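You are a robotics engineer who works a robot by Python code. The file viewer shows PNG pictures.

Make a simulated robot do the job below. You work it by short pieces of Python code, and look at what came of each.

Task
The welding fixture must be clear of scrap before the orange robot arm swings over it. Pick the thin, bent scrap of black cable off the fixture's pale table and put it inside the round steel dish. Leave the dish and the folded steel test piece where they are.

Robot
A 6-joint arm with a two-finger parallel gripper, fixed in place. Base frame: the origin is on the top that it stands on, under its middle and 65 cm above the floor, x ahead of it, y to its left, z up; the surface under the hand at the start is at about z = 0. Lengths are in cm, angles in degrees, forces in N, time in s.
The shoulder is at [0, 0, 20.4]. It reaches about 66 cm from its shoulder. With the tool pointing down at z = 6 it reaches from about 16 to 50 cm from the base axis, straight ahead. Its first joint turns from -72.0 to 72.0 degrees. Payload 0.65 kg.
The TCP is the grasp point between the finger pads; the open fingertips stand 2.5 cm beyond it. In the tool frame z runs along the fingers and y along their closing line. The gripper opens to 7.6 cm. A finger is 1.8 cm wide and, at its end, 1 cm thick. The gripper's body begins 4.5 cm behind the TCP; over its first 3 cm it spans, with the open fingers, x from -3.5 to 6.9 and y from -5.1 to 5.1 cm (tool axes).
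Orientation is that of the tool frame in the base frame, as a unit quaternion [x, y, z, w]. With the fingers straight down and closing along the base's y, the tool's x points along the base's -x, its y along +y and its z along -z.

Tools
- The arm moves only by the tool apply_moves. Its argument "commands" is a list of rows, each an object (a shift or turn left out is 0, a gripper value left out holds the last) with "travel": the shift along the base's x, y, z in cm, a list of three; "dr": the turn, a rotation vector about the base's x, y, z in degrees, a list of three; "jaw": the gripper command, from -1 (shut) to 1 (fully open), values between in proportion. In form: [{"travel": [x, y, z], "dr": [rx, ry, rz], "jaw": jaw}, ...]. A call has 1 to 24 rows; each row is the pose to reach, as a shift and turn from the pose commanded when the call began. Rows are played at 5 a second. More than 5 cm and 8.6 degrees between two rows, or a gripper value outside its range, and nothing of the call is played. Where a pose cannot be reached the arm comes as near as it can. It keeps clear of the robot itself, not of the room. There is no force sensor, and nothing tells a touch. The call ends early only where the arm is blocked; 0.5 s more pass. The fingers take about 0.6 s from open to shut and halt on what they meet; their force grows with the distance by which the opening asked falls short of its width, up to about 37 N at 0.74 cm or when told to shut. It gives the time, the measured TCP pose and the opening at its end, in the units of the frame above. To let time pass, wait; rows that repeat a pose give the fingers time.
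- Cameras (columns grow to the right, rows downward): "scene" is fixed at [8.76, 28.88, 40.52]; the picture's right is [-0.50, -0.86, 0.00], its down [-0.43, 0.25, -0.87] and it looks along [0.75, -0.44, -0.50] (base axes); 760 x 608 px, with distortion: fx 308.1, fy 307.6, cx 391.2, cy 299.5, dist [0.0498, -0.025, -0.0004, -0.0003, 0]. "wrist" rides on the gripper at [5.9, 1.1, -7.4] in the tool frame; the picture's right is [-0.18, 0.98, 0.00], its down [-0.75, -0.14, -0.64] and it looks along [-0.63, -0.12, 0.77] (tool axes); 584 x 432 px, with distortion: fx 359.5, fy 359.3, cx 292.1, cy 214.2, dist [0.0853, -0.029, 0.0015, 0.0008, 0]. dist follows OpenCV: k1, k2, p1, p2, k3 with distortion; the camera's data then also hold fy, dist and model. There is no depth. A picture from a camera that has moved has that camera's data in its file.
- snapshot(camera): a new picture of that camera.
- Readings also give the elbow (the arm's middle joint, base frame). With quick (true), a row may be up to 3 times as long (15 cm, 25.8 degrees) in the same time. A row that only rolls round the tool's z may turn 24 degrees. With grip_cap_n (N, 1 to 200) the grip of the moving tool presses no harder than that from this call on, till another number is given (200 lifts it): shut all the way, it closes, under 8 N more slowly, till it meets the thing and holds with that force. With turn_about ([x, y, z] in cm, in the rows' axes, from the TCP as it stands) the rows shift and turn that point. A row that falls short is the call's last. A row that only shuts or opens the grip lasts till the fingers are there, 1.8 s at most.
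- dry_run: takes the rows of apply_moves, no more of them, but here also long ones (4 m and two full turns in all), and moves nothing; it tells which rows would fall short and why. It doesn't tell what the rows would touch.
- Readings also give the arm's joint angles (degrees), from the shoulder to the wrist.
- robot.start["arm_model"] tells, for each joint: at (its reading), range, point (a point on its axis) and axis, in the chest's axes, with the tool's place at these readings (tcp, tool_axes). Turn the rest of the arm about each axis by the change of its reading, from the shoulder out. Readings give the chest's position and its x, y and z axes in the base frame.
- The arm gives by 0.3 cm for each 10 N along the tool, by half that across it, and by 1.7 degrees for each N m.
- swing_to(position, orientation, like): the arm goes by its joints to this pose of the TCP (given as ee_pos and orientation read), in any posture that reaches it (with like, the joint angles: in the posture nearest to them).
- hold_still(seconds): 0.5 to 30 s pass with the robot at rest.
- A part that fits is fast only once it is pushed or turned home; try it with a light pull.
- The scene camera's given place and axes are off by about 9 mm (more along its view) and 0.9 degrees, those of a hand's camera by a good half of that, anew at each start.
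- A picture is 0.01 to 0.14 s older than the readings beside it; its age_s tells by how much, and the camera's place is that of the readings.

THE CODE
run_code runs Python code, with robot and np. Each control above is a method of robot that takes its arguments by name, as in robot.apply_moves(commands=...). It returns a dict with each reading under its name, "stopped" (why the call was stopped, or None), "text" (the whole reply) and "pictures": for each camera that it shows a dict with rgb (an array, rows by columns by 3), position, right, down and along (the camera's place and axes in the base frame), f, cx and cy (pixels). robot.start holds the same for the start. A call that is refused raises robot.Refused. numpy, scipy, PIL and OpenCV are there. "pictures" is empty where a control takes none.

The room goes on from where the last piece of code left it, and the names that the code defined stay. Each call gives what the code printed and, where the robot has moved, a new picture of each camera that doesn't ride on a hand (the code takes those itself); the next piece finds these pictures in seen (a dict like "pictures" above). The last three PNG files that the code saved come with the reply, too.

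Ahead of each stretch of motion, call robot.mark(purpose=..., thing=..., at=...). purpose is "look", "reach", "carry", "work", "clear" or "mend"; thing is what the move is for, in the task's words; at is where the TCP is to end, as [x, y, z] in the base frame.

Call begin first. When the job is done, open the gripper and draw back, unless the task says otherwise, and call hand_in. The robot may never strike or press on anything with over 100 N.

Request:
begin()

```text
The code runs in /workdir/runs/start0.
time: 0.0
ee_pos: [15.91, 24.71, 30.59]
orientation: [0.0, 1.0, 0.0, 0.0]
grip_width: 7.63
joint angles: [-57.3, 1.8, 0.0, 69.9, 0.0, 90.0, 57.3]
elbow: [0.43, 0.34, 40.49]
chest position: [-0.06, 0.01, 20.37]
chest axes: [[1.0, 0.0, 0.0], [0.0, 1.0, 0.0], [0.0, 0.0, 1.0]]
at 0 s; pictures: scene
```

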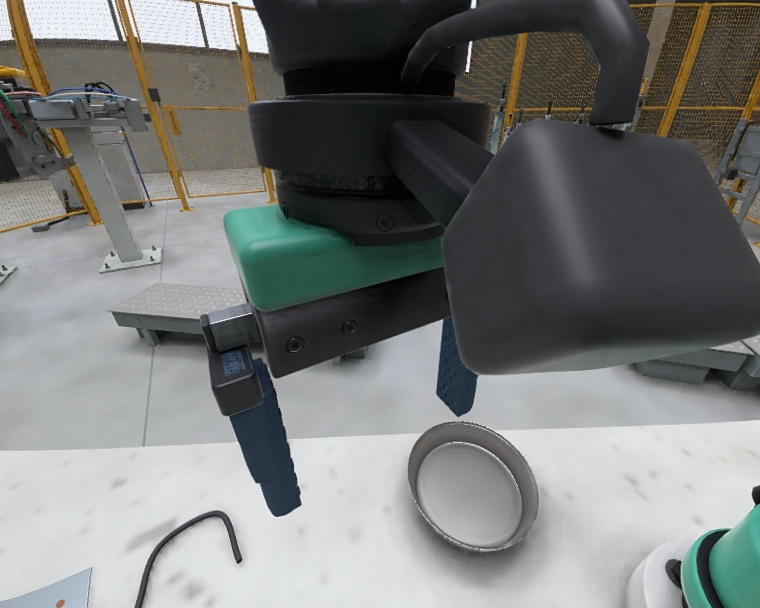

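```python
import numpy as np, cv2
from PIL import Image
print(robot.start.keys())
print({k:v for k,v in robot.start.items() if k not in ('pictures',)})
s=robot.start['pictures']['scene']
print({k:v for k,v in s.items() if k!='rgb'})
r=robot.snapshot(camera='wrist')
w0=r['pictures']['wrist']
print({k:v for k,v in w0.items() if k!='rgb'})
Image.fromarray(w0['rgb']).resize((1168,864),Image.LANCZOS).save('w0.png')
Image.fromarray(s['rgb']).resize((1520,1216),Image.LANCZOS).save('s0.png')
```

```text
dict_keys(['stopped', 'text', 'time', 'ee_pos', 'orientation', 'grip_width', 'joint angles', 'elbow', 'chest position', 'chest axes', 'pictures', 'arm_model'])
{'stopped': None, 'text': 'time: 0.0\nee_pos: [15.91, 24.71, 30.59]\norientation: [0.0, 1.0, 0.0, 0.0]\ngrip_width: 7.63\njoint angles: [-57.3, 1.8, 0.0, 69.9, 0.0, 90.0, 57.3]\nelbow: [0.43, 0.34, 40.49]\nchest position: [-0.06, 0.01, 20.37]\nchest axes: [[1.0, 0.0, 0.0], [0.0, 1.0, 0.0], [0.0, 0.0, 1.0]]', 'time': 0.0, 'ee_pos': [15.91, 24.71, 30.59], 'orientation': [0.0, 1.0, 0.0, 0.0], 'grip_width': 7.63, 'joint angles': [-57.3, 1.8, 0.0, 69.9, 0.0, 90.0, 57.3], 'elbow': [0.43, 0.34, 40.49], 'chest position': [-0.06, 0.01, 20.37], 'chest axes': [[1.0, 0.0, 0.0], [0.0, 1.0, 0.0], [0.0, 0.0, 1.0]], 'arm_model': {'at': [-57.29, 1.8, 0.0, 69.95, -0.01, 90.0, 57.29], 'range': [[-69.0, 69.0], [-52.0, 84.0], [0.0, 0.0], [28.0, 167.0], [-164.0, 164.0], [-115.0, 115.0], [-172.0, 172.0]], 'point': [[0.0, 0.0, -10.4], [0.0, 0.0, 0.0], [0.1, 0.16, 6.0], [0.34, 0.53, 19.99], [10.49, 16.34, 26.85], [15.89, 24.75, 26.85], [15.9, 24.75, 20.95]], 'axis': [[0.0, 0.0, -1.0], [0.0, 0.0, 0.0], [0.0, 0.0, 0.0], [0.0, 0.0, 0.0], [0.5404, 0.8414, 0.0], [-0.8414, 0.5403, -0.0001], [0.0001, 0.0, -1.0]], 'slides': [False, False, False, False, False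, False, False], 'tcp': [15.9, 24.75, 10.25], 'tool_axes': [[-1.0, 0.0, -0.0001], [0.0, 1.0, 0.0], [0.0001, 0.0, -1.0]]}}
{'position': array([ 8.76, 28.88, 40.52]), 'right': array([-0.5044, -0.8634,  0.    ]), 'down': array([-0.4328,  0.2528, -0.8653]), 'along': array([ 0.7472, -0.4365, -0.5012]), 'f': 308.1, 'cx': 391.2, 'cy': 299.5, 'fy': 307.6, 'dist': array([ 0.0498, -0.025 , -0.0004, -0.0003,  0.    ]), 'model': 'radial', 'age_s': 0.046}
{'position': array([10.07, 25.85, 38.2 ]), 'right': array([ 0.1851,  0.9827, -0.0017]), 'down': array([ 0.7525, -0.1406,  0.6435]), 'along': array([ 0.6321, -0.1204, -0.7655]), 'f': 359.5, 'cx': 292.1, 'cy': 214.2, 'fy': 359.3, 'dist': array([ 0.0853, -0.029 ,  0.0015,  0.0008,  0.    ]), 'model': 'radial', 'age_s': 0.032}
at 0 s; pictures: w0.png, s0.png
```

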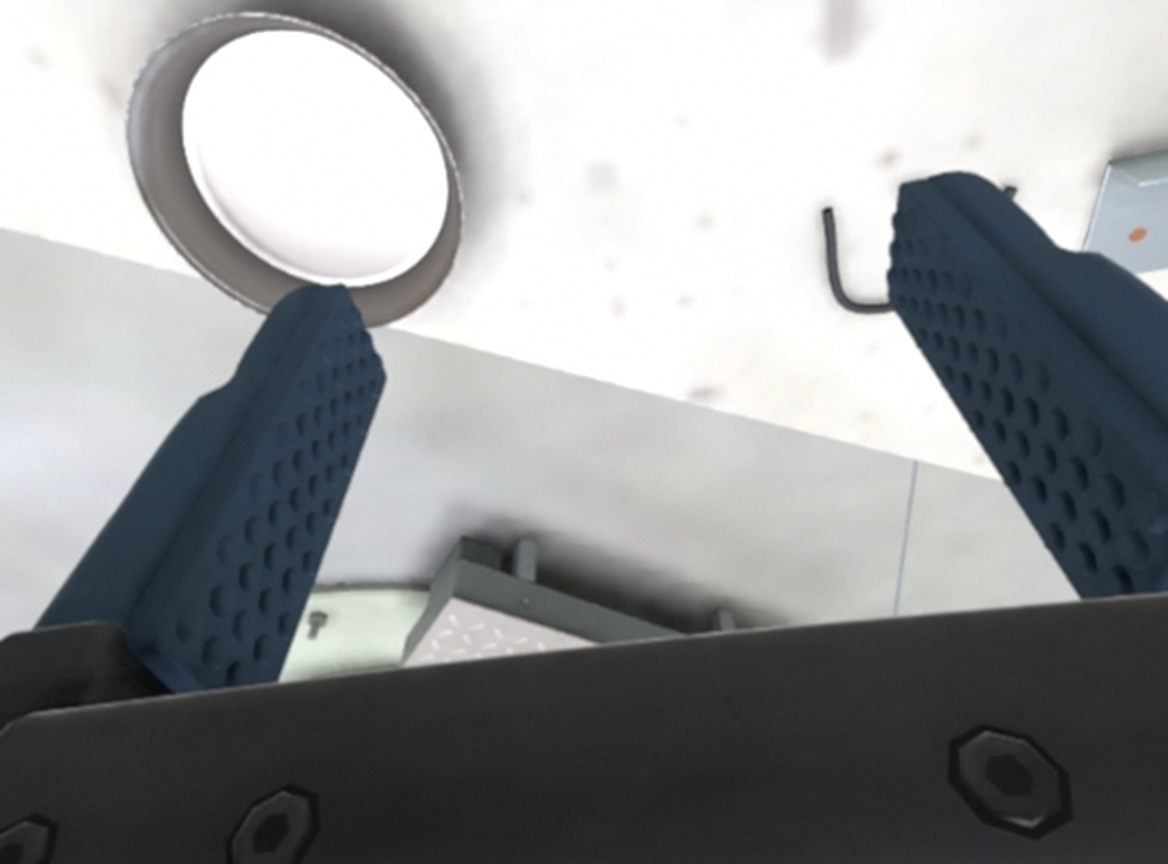

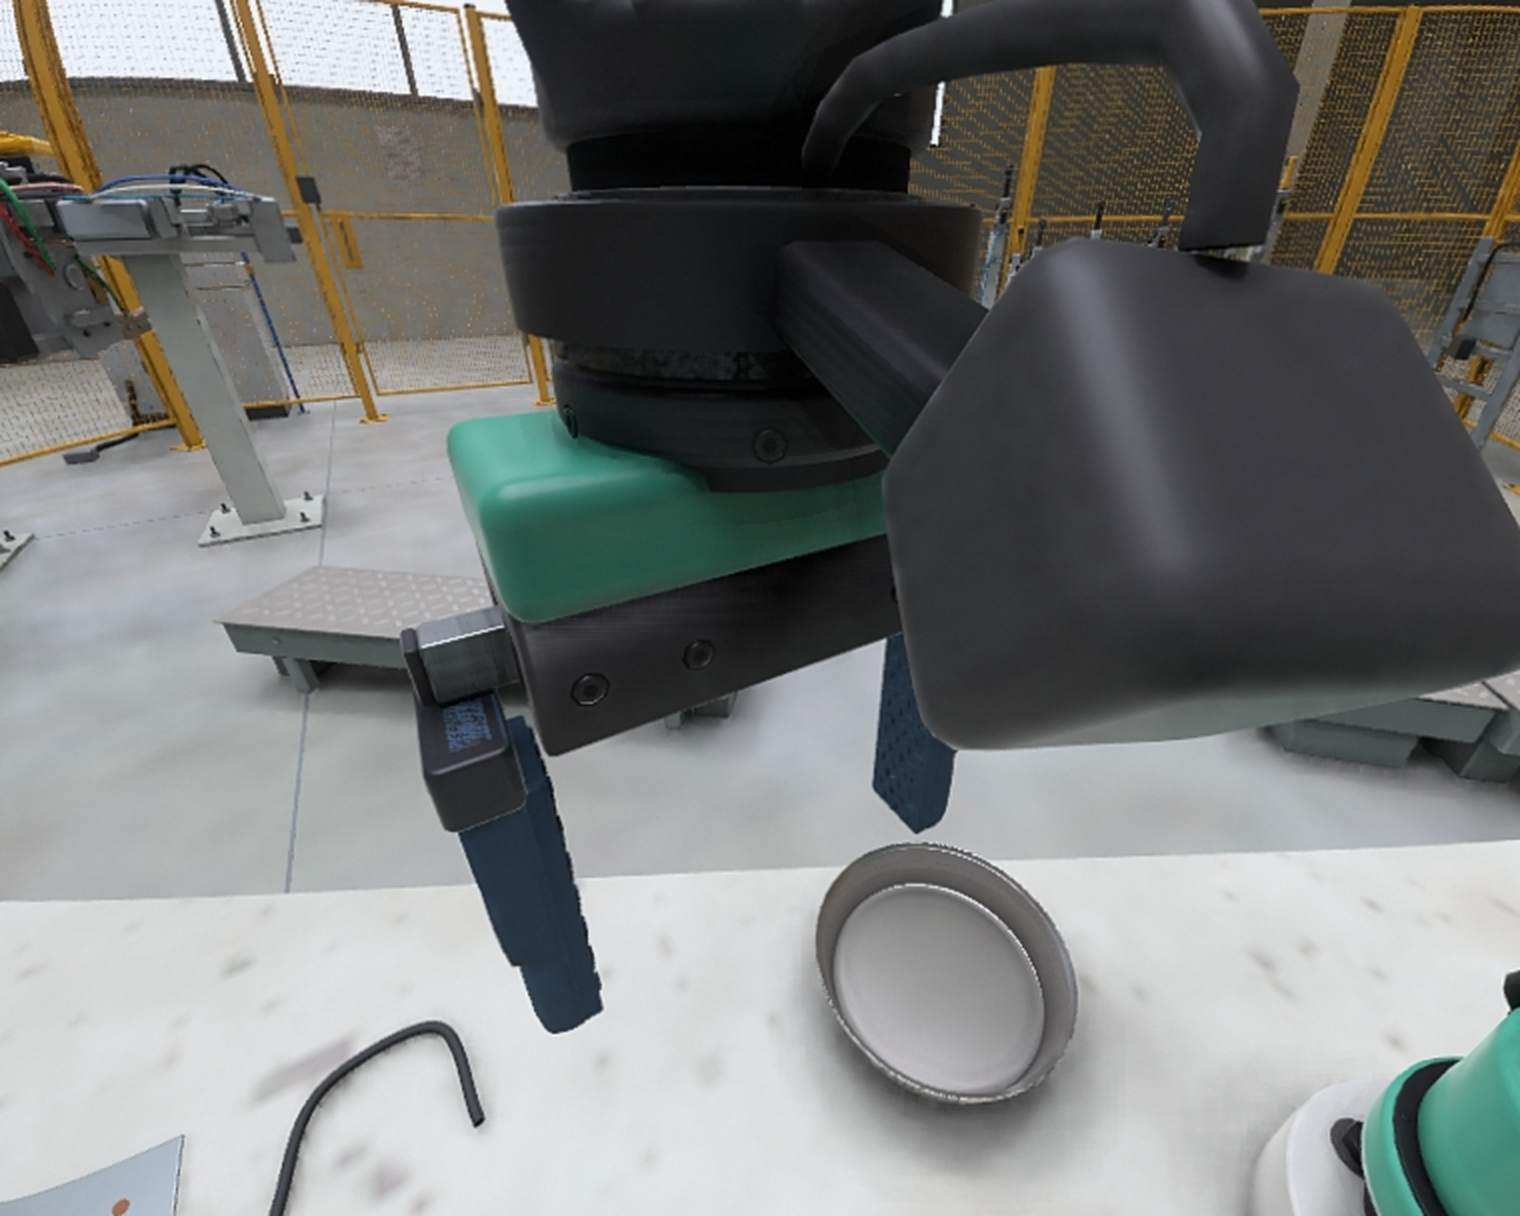

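```python
def K(c): return np.array([[c['f'],0,c['cx']],[0,c['fy'],c['cy']],[0,0,1.]])
def ray(c,uv):
    p=cv2.undistortPoints(np.array(uv,float).reshape(-1,1,2),K(c),np.array(c['dist'])).reshape(-1,2)
    return p[:,:1]*c['right']+p[:,1:]*c['down']+c['along']
def bp(c,uv,z=0):
    d=ray(c,uv); t=(z-c['position'][2])/d[:,2]
    return c['position']+d*t[:,None]
def proj(c,P):
    P=np.array(P,float).reshape(-1,3)-c['position']
    Q=np.stack([P@c['right'],P@c['down'],P@c['along']],1)
    return cv2.projectPoints(Q,np.zeros(3),np.zeros(3),K(c),np.array(c['dist']))[0].reshape(-1,2)
def tri(cs,uvs):
    A=np.zeros((3,3));b=np.zeros(3)
    for c,uv in zip(cs,uvs):
        d=ray(c,[uv])[0];d/=np.linalg.norm(d);M=np.eye(3)-np.outer(d,d);A+=M;b+=M@c['position']
    return np.linalg.solve(A,b)
np.set_printoptions(precision=2,suppress=True)
cab=np.array([(479,1122),(466,1075),(452,1038),(432,1027),(400,1037),(360,1060),(322,1090),(300,1125),(288,1170),(278,1214)])/2
print(bp(s,cab,0.3))
print(bp(w0,np.array([(827,210),(832,260),(840,295),(860,309),(888,307),(1011,190)])/2,0.3))
print('steel',bp(s,[(92,568),(87,606),(0,603)],0),bp(w0,np.array([(1110,162),(1085,250),(1137,234)])/2,0))
def ortho(c,z=0,x0=0,x1=55,y0=-15,y1=55,k=16):
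    xs=np.arange(x1,x0,-1/k);ys=np.arange(y1,y0,-1/k)
    X,Y=np.meshgrid(xs,ys,indexing='ij')
    P=np.stack([X,Y,np.full_like(X,z)],-1).reshape(-1,3)
    Pc=P-c['position'];Z=Pc@c['along'];x=Pc@c['right']/Z;y=Pc@c['down']/Z
    k1,k2,p1,p2,_=c['dist'];r2=x*x+y*y;f=1+k1*r2+k2*r2*r2
    u=(x*f+2*p1*x*y+p2*(r2+2*x*x))*c['f']+c['cx'];v=(y*f+p1*(r2+2*y*y)+2*p2*x*y)*c['fy']+c['cy']
    bad=(Z<=0)|(r2>3);u[bad]=-9;v[bad]=-9
    im=cv2.remap(c['rgb'],u.reshape(X.shape).astype('f'),v.reshape(X.shape).astype('f'),cv2.INTER_CUBIC)
    im=np.ascontiguousarray(im)
    for gx in range(int(np.ceil(x0/5))*5,int(x1)+1,5):
        r=int((x1-gx)*k);cv2.line(im,(0,r),(im.shape[1],r),(255,150,0),1);cv2.putText(im,str(gx),(2,r-2),0,0.45,(255,0,0),1)
    for gy in range(int(np.ceil(y0/5))*5,int(y1)+1,5):
        r=int((y1-gy)*k);cv2.line(im,(r,0),(r,im.shape[0]),(255,150,0),1);cv2.putText(im,str(gy),(r+2,12),0,0.45,(255,0,0),1)
    return im
Image.fromarray(ortho(s)).save('os.png');Image.fromarray(ortho(w0)).save('ow.png')
```

```text
[[29.54 35.09  0.3 ]
 [32.18 35.41  0.3 ]
 [34.58 35.87  0.3 ]
 [35.81 36.82  0.3 ]
 [36.17 38.45  0.3 ]
 [35.98 40.43  0.3 ]
 [35.35 42.23  0.3 ]
 [34.07 43.18  0.3 ]
 [32.14 43.63  0.3 ]
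 [30.36 43.99  0.3 ]]
[[28.58 35.67  0.3 ]
 [31.64 36.05  0.3 ]
 [34.03 36.59  0.3 ]
 [35.22 37.78  0.3 ]
 [35.4  39.37  0.3 ]
 [29.38 44.92  0.3 ]]
steel [[36.62 48.64  0.  ]
 [32.94 48.69  0.  ]
 [36.52 57.84  0.  ]] [[28.99 49.59  0.  ]
 [33.94 49.63  0.  ]
 [33.48 52.06  0.  ]]
at 0 s; pictures: os.png, ow.png
```

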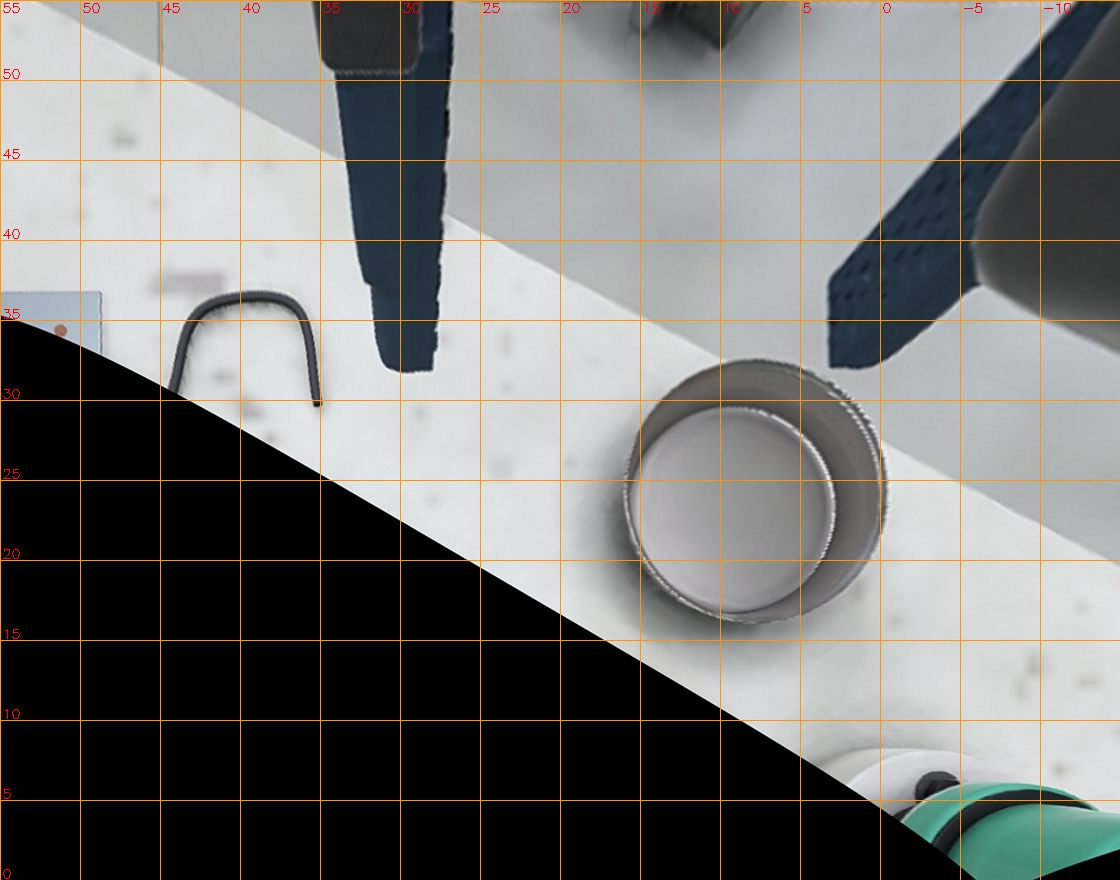

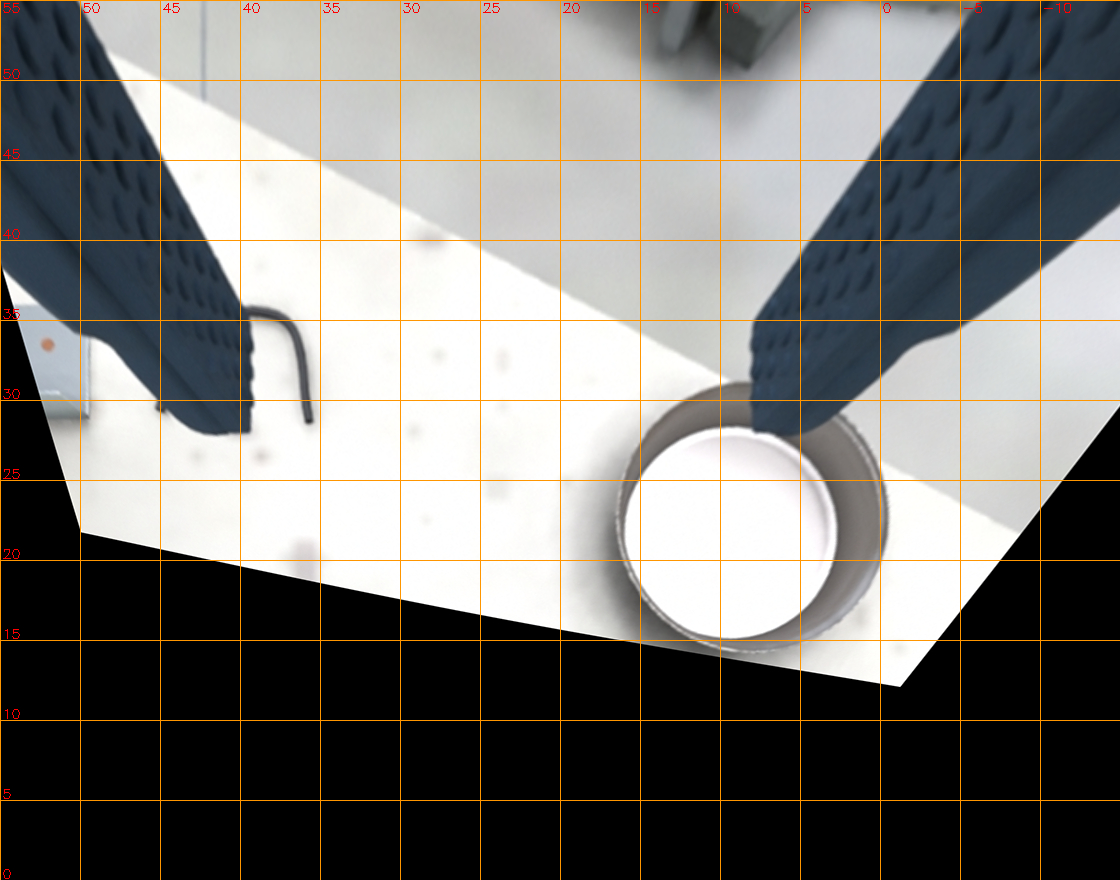

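```python
from scipy.spatial.transform import Rotation as R
from scipy.optimize import least_squares
def crop(c,box,k,name):
    Image.fromarray(c['rgb']).crop(box).resize(((box[2]-box[0])*k,(box[3]-box[1])*k),Image.BICUBIC).save(name)
crop(s,(120,495,260,608),8,'c1.png');crop(s,(395,410,555,565),7,'c2.png')
p0=np.array(robot.start['ee_pos'])
for tgt in [(32.5,36,2.6),(33,36.2,2.6),(32.5,36,8),(31,35,11)]:
    d=robot.dry_run(commands=[{'travel':list(np.array(tgt)-p0),'dr':[0,0,9],'jaw':0}])
    print(tgt,d['text'])
```

```text
(32.5, 36, 2.6) every row is in reach
(33, 36.2, 2.6) every row is in reach
(32.5, 36, 8) every row is in reach
(31, 35, 11) every row is in reach
at 0 s; pictures: scene, c1.png, c2.png
```

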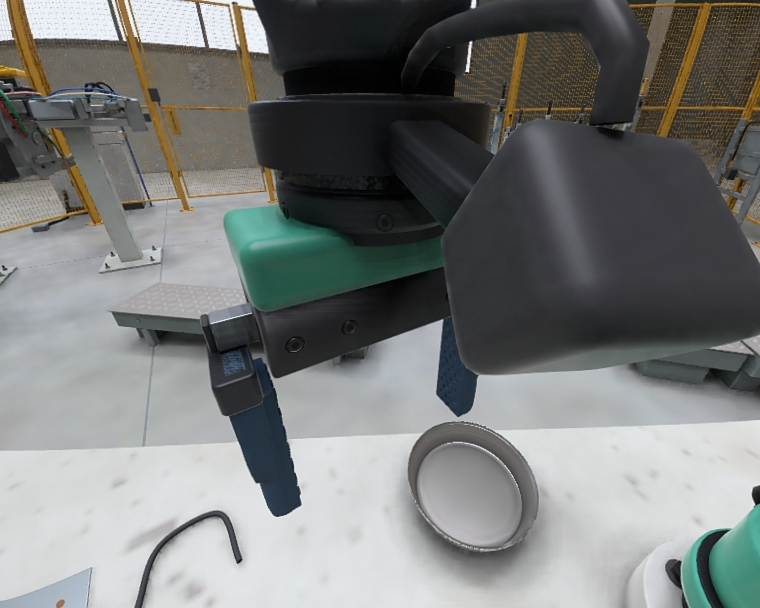

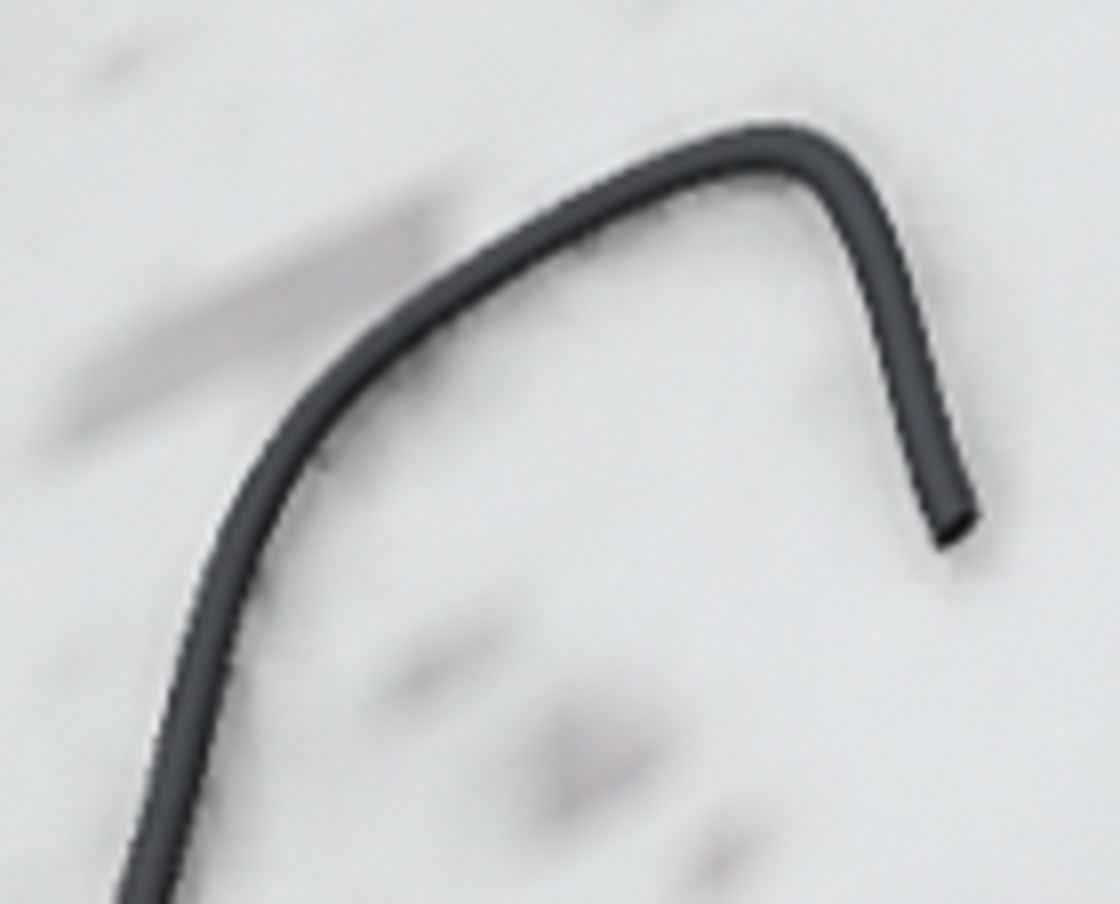

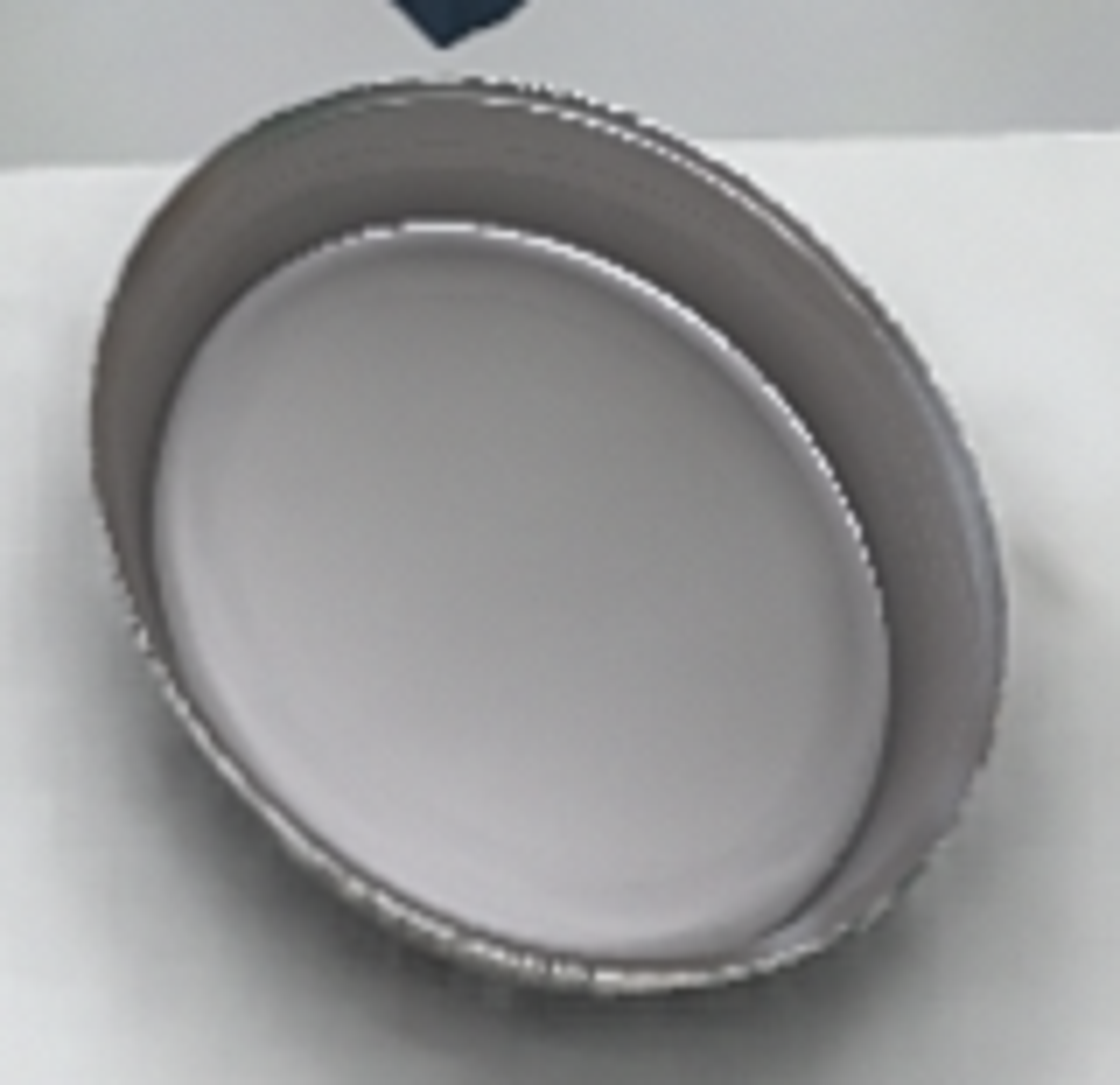

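```python
cmd={'p':p0.copy(),'R':R.from_quat(robot.start['orientation']),'j':1.0}
R0=R.from_quat([0,1,0,0])
def yawR(a): return R.from_euler('z',a,degrees=True)*R0
def ease(t): return t*t*(3-2*t)
def play(ps,Rs,js,**kw):
    rows=[{'travel':[float(x) for x in p-cmd['p']],'dr':[float(x) for x in (r*cmd['R'].inv()).as_rotvec(degrees=True)],'jaw':float(j)} for p,r,j in zip(ps,Rs,js)]
    res=robot.apply_moves(commands=rows,**kw)
    cmd.update(p=np.array(ps[-1],float),R=Rs[-1],j=js[-1])
    print(res['text']); return res
def go(p,Rt=None,j=None,n=8,ctrl=(),**kw):
    from math import comb
    Rt=cmd['R'] if Rt is None else Rt; j=cmd['j'] if j is None else j
    C=[cmd['p']]+[np.array(c,float) for c in ctrl]+[np.array(p,float)];m=len(C)-1
    rv=(Rt*cmd['R'].inv()).as_rotvec()
    ts=[ease(i/n) for i in range(1,n+1)]
    ps=[sum(comb(m,k)*t**k*(1-t)**(m-k)*C[k] for k in range(m+1)) for t in ts]
    return play(ps,[R.from_rotvec(rv*t)*cmd['R'] for t in ts],[cmd['j']+(j-cmd['j'])*t for t in ts],**kw)
robot.mark(purpose='reach',thing='scrap of black cable',at=[31.6,35.5,9])
r1=go([31.6,35.5,9],yawR(8),-0.1,n=12,ctrl=[[29,33.5,20]])
w1=robot.snapshot(camera='wrist')['pictures']['wrist']
Image.fromarray(w1['rgb']).resize((1168,864),Image.LANCZOS).save('w1.png')
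Image.fromarray(ortho(w1,0.3,24,42,28,52,40)).save('ow.png')
```

```text
time: 3.0
ee_pos: [31.58, 35.53, 9.1]
orientation: [-0.069, 0.998, 0.001, 0.001]
grip_width: 3.39
joint angles: [-48.4, 62.8, 0.0, 101.0, -0.1, 89.7, 40.4]
elbow: [11.86, 13.32, 29.44]
joints allow a turn about the tool's z of: [130.0, -210.0]
chest position: [-0.06, 0.01, 20.37]
chest axes: [[1.0, 0.0, 0.0], [0.0, 1.0, 0.0], [0.0, 0.0, 1.0]]
at 3 s; pictures: scene, w1.png, ow.png
```

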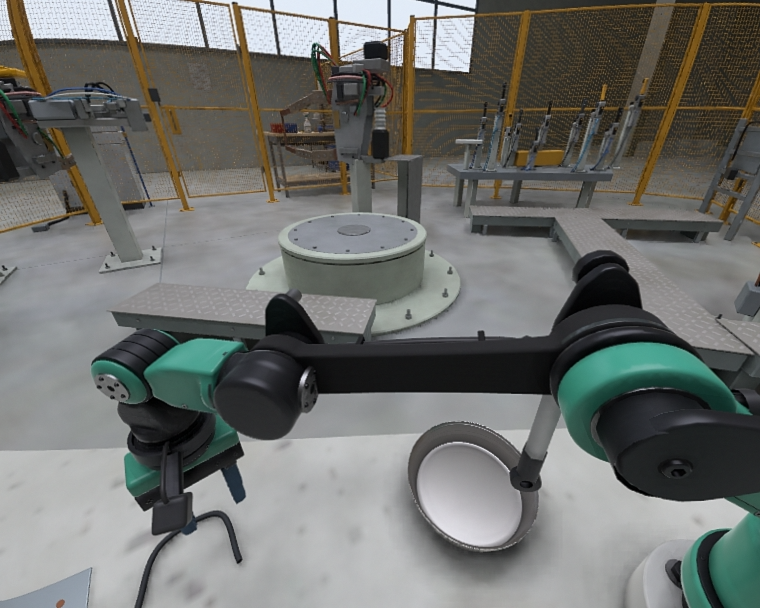

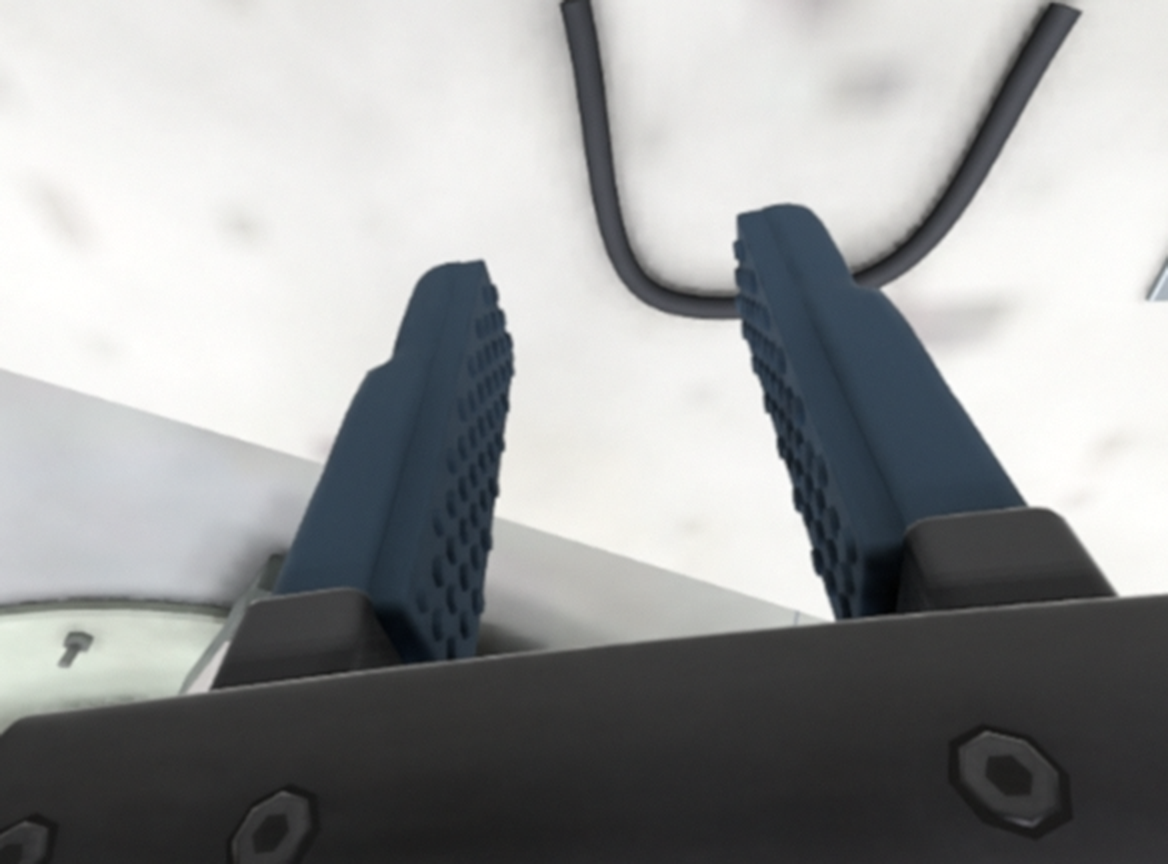

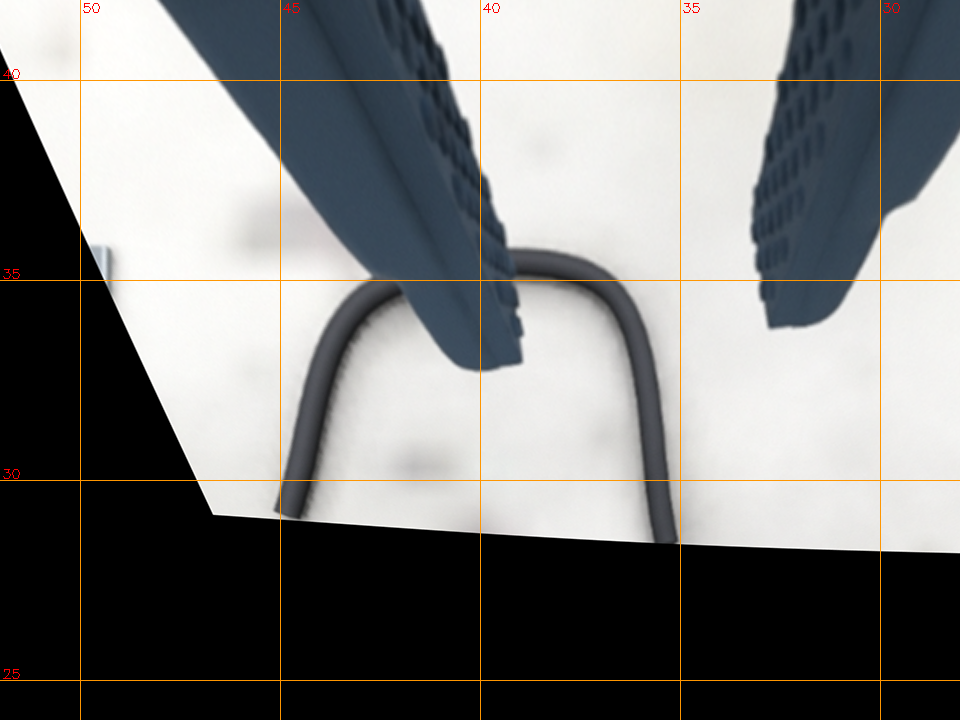

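```python
def toolcam(c,res):
    Rt=R.from_quat(res['orientation']).as_matrix();p=np.array(res['ee_pos'])
    d=dict(c);d['position']=Rt.T@(c['position']-p)
    for k in('right','down','along'):d[k]=Rt.T@c[k]
    return d
t0=toolcam(w0,robot.start);t1=toolcam(w1,r1)
print(t0['position'],t1['position'])
print('tips w0',bp(t0,np.array([(345,286),(900,184)])/2-0.25,2.5))
print('tips w1',bp(t1,np.array([(484,261),(737,215)])/2-0.25,2.5))
print('near end',tri([w0,w1],[np.array((827,208))/2-.25,np.array((575,2))/2-.25]),tri([s,w1],[(120+958/8-.5,495+530/8-.5),np.array((575,2))/2-.25]))
print('far end',tri([w0,w1],[np.array((1011,188))/2-.25,np.array((1066,7))/2-.25]))
g=w1['rgb'].astype(float).mean(2)
for v in range(5,135,10):
    row=g[v,270:325];ix=np.where(row<150)[0]
    a,b=270+ix.min()-.5,270+ix.max()+.5
    P=bp(w1,[(a,v),(b,v)],0.28);print(v,P.mean(0),np.linalg.norm(P[0]-P[1]).round(2))
crop(w1,(190,80,450,220),5,'c1.png')
s1=seen['scene'];crop(s1,(110,440,270,608),7,'c2.png')
Rt=R.from_quat(r1['orientation']);
print(proj(s1,[np.array(r1['ee_pos'])+Rt.apply([x,y,2.5]) for x in(-.6,.6) for y in (-1.7,1.7)]))
```

```text
[ 5.84  1.14 -7.61] [ 5.96  0.98 -7.58]
tips w0 [[ 1.05 -3.59  2.5 ]
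 [ 1.1   4.72  2.5 ]]
tips w1 [[ 1.16 -1.49  2.5 ]
 [ 1.18  2.34  2.5 ]]
near end [28.31 35.45  0.71] [28.23 35.08  2.54]
far end [29.08 44.71  0.58]
5 [28.61 35.38  0.28] 0.67
15 [28.95 35.45  0.28] 0.68
25 [29.31 35.51  0.28] 0.69
35 [29.68 35.58  0.28] 0.71
45 [30.06 35.62  0.28] 0.68
55 [30.46 35.63  0.28] 0.65
65 [30.87 35.68  0.28] 0.7
75 [31.3  35.73  0.28] 0.67
85 [31.74 35.79  0.28] 0.64
95 [32.2  35.82  0.28] 0.65
105 [32.69 35.92  0.28] 0.71
115 [33.19 36.03  0.28] 0.68
125 [33.72 36.25  0.28] 0.84
[[233.19 496.78]
 [195.83 519.82]
 [236.43 506.67]
 [198.31 530.89]]
at 3 s; pictures: c1.png, c2.png
```

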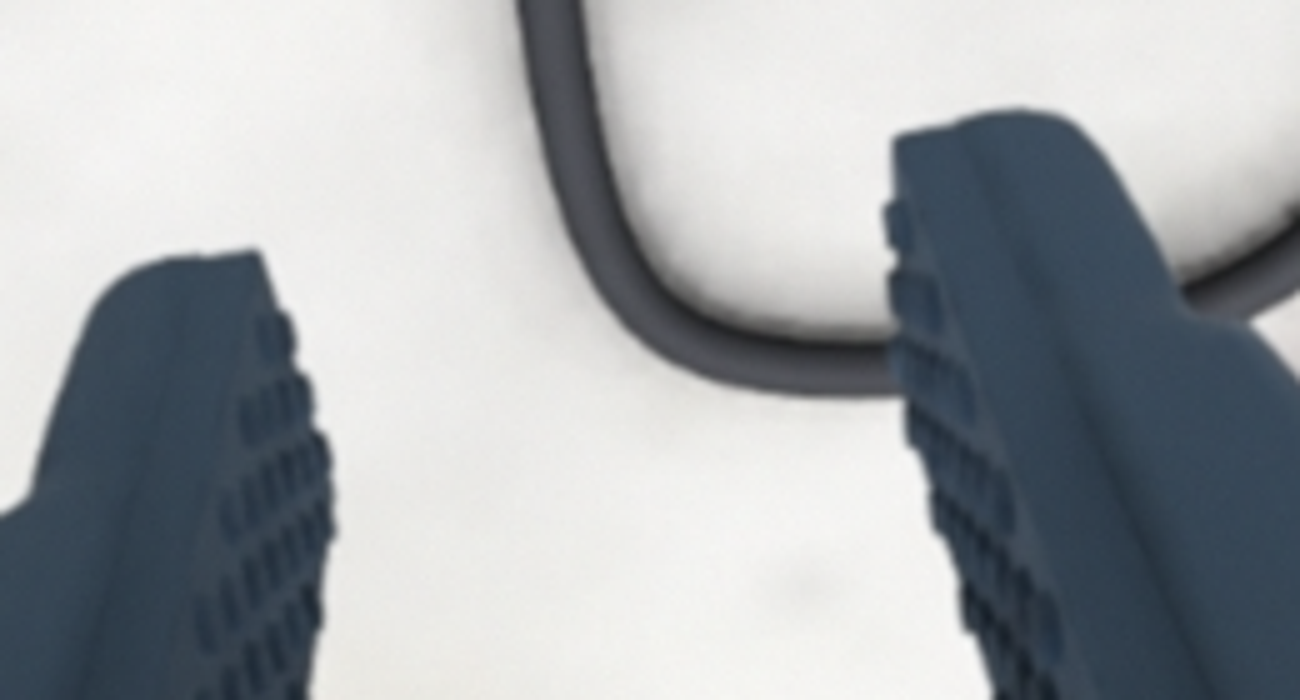

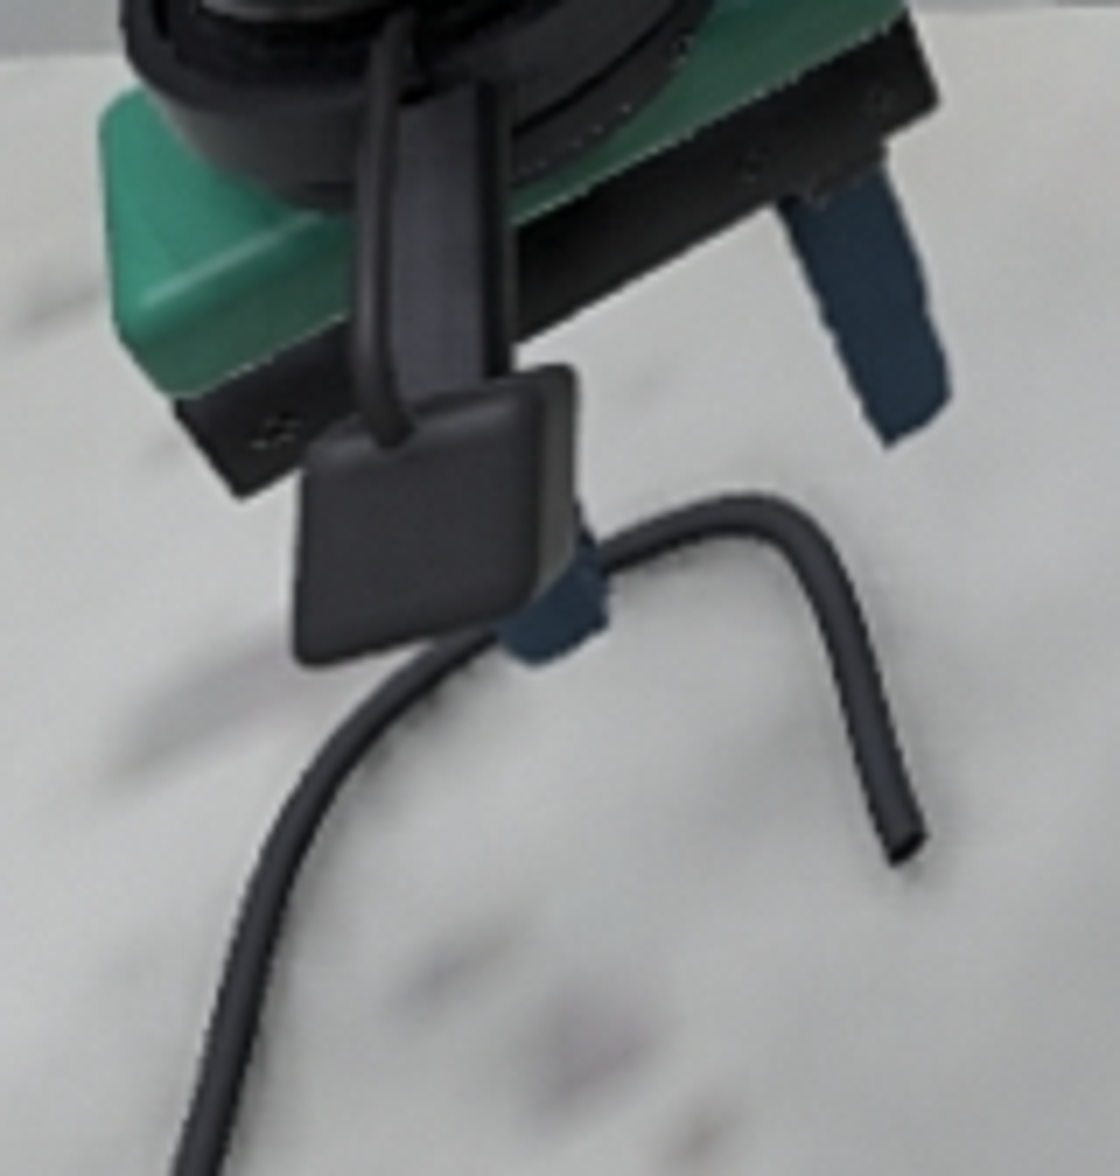

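```python
robot.mark(purpose='reach',thing='scrap of black cable',at=[32.5,35.5,2.55])
r2=go([32.5,35.5,2.55],yawR(8),-0.35,n=7,ctrl=[[32.5,35.5,6]])
w2=robot.snapshot(camera='wrist')['pictures']['wrist']
Image.fromarray(w2['rgb']).resize((1168,864),Image.LANCZOS).save('w2.png')
s2=robot.snapshot(camera='scene')['pictures']['scene'];crop(s2,(120,470,280,608),7,'c2.png')
```

```text
time: 5.0
ee_pos: [32.5, 35.57, 2.52]
orientation: [-0.069, 0.998, 0.001, 0.001]
grip_width: 2.84
joint angles: [-47.6, 74.2, 0.0, 109.4, -0.1, 89.8, 39.6]
elbow: [13.05, 14.32, 25.89]
joints allow a turn about the tool's z of: [130.0, -210.0]
chest position: [-0.06, 0.01, 20.37]
chest axes: [[1.0, 0.0, 0.0], [0.0, 1.0, 0.0], [0.0, 0.0, 1.0]]
at 5 s; pictures: scene, w2.png, c2.png
```

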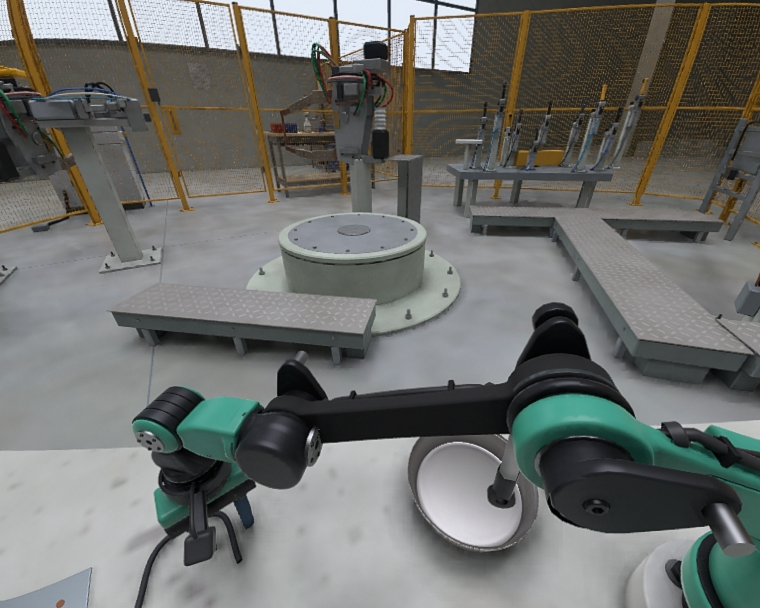

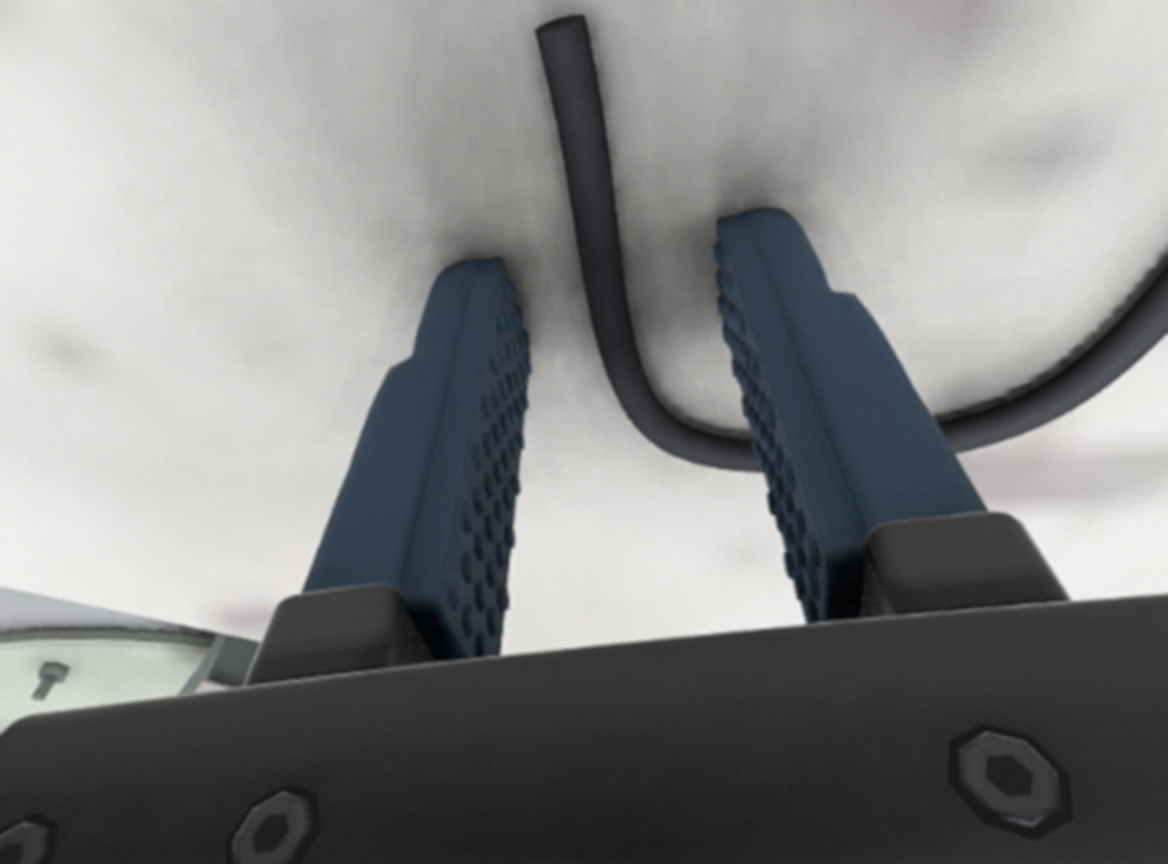

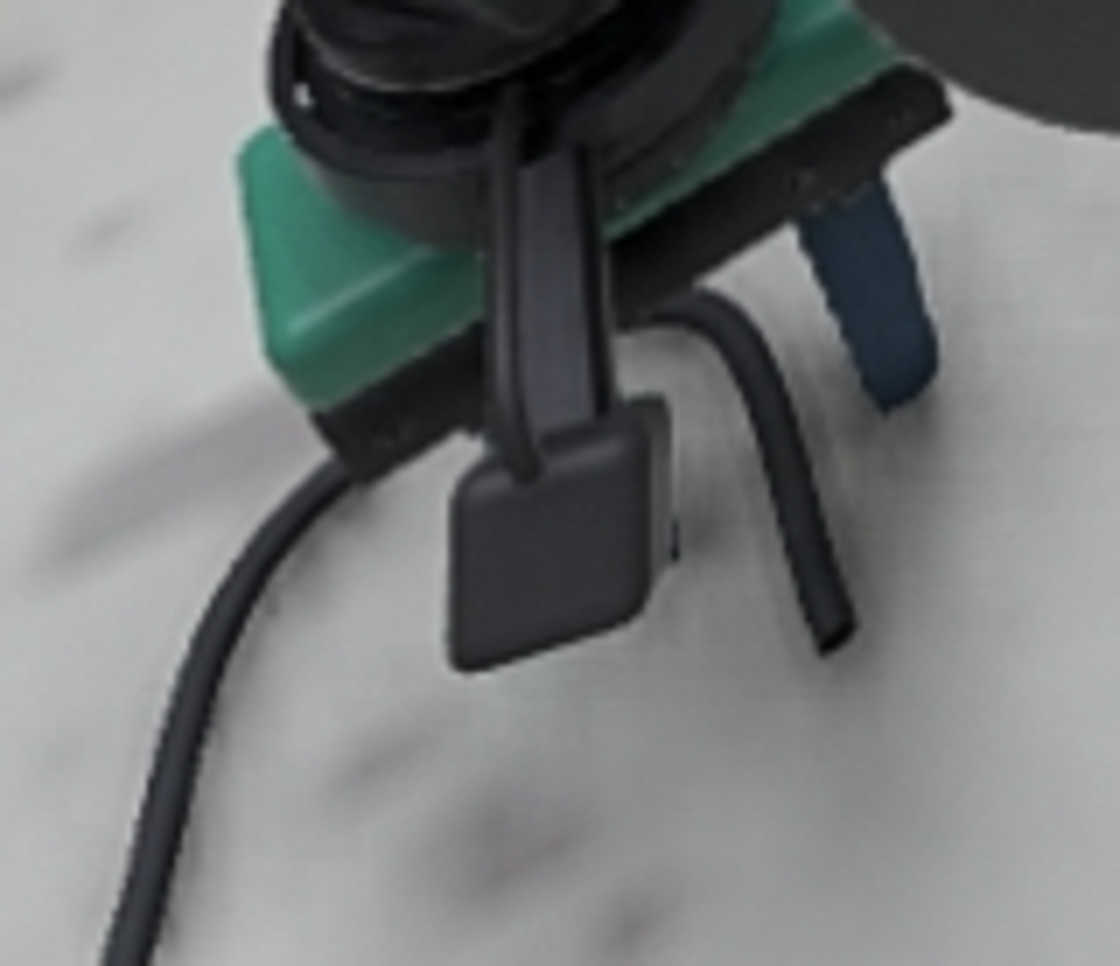

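```python
robot.mark(purpose='reach',thing='scrap of black cable',at=[32.5,35.5,2.6])
r3=play([np.array([32.5,35.45,2.6])],[cmd['R']],[-1.0])
sn=robot.snapshot(camera='wrist');w3=sn['pictures']['wrist'];print(sn['text'])
Image.fromarray(w3['rgb']).resize((1168,864),Image.LANCZOS).save('w3.png')
```

```text
time: 5.6
ee_pos: [32.57, 35.55, 2.64]
orientation: [-0.069, 0.998, 0.001, 0.001]
grip_width: 0.49
joint angles: [-47.6, 74.0, 0.0, 109.3, -0.1, 89.7, 39.6]
elbow: [12.86, 14.41, 26.03]
joints allow a turn about the tool's z of: [130.0, -210.0]
chest position: [-0.06, 0.01, 20.37]
chest axes: [[1.0, 0.0, 0.0], [0.0, 1.0, 0.0], [0.0, 0.0, 1.0]]
taken
at 6 s; pictures: scene, w3.png
```

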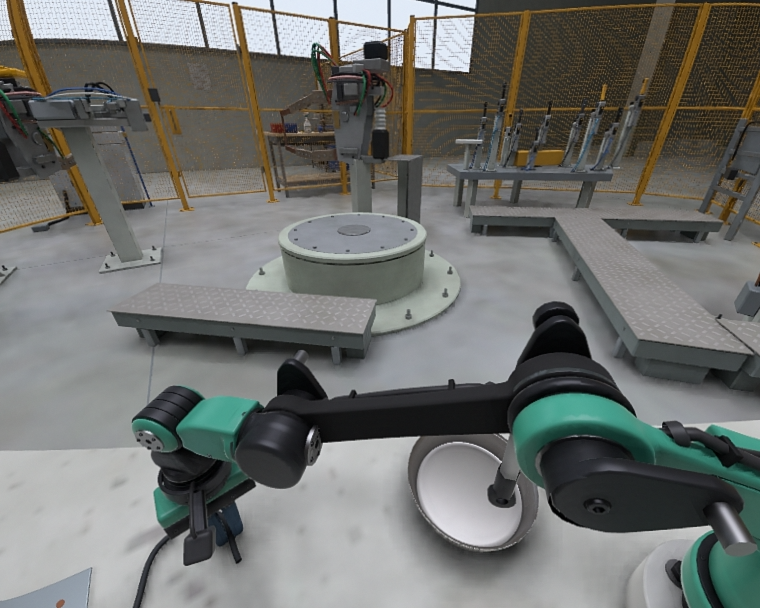

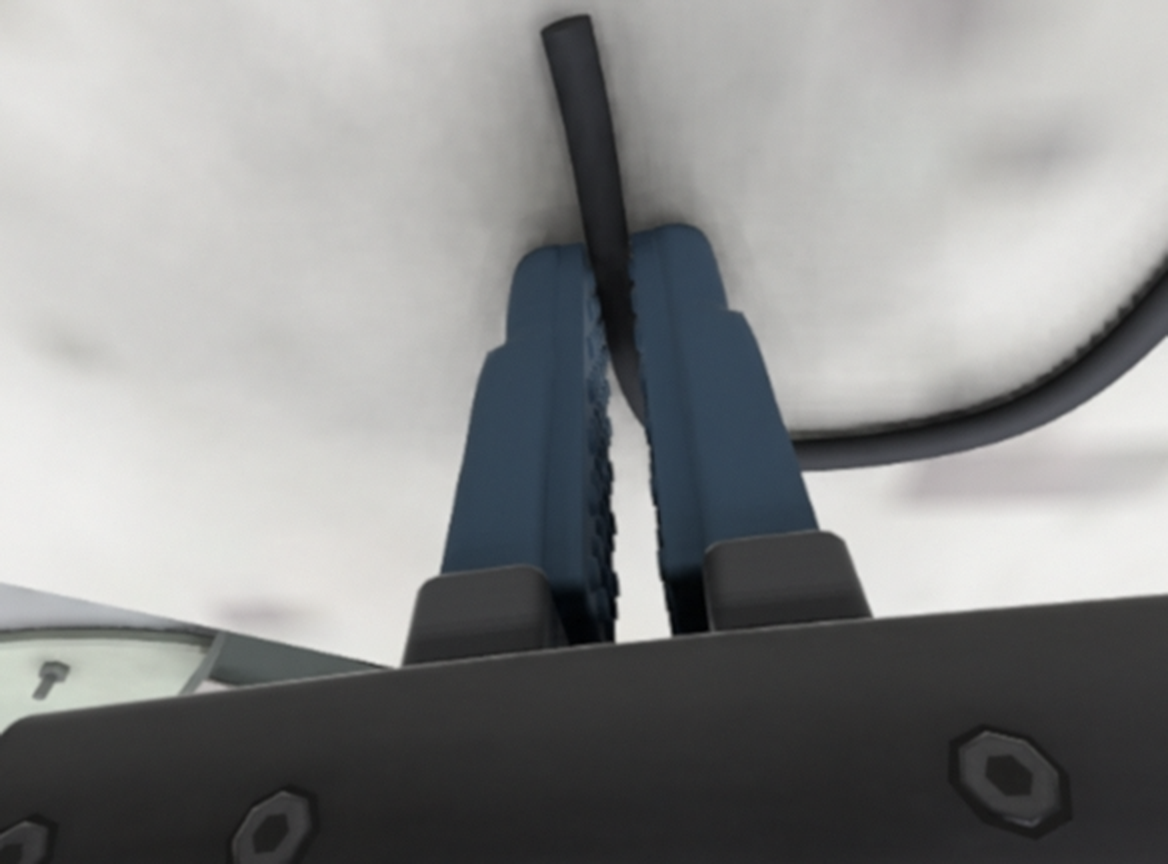

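```python
robot.mark(purpose='carry',thing='scrap of black cable',at=[30.5,29,11])
r4=go([30.5,29,11],n=8,ctrl=[[32.4,35.3,9.5]])
w4=robot.snapshot(camera='wrist')['pictures']['wrist']
Image.fromarray(w4['rgb']).resize((1168,864),Image.LANCZOS).save('w4.png')
s4=robot.snapshot(camera='scene')['pictures']['scene'];crop(s4,(120,400,360,608),5,'c2.png')
```

```text
time: 7.6
ee_pos: [30.54, 29.04, 10.98]
orientation: [-0.07, 0.998, -0.001, 0.0]
grip_width: 0.49
joint angles: [-43.7, 42.8, 0.0, 111.7, -0.1, 90.1, 35.7]
elbow: [9.89, 9.42, 35.21]
joints allow a turn about the tool's z of: [130.0, -200.0]
chest position: [-0.06, 0.01, 20.37]
chest axes: [[1.0, 0.0, 0.0], [0.0, 1.0, 0.0], [0.0, 0.0, 1.0]]
at 8 s; pictures: scene, w4.png, c2.png
```

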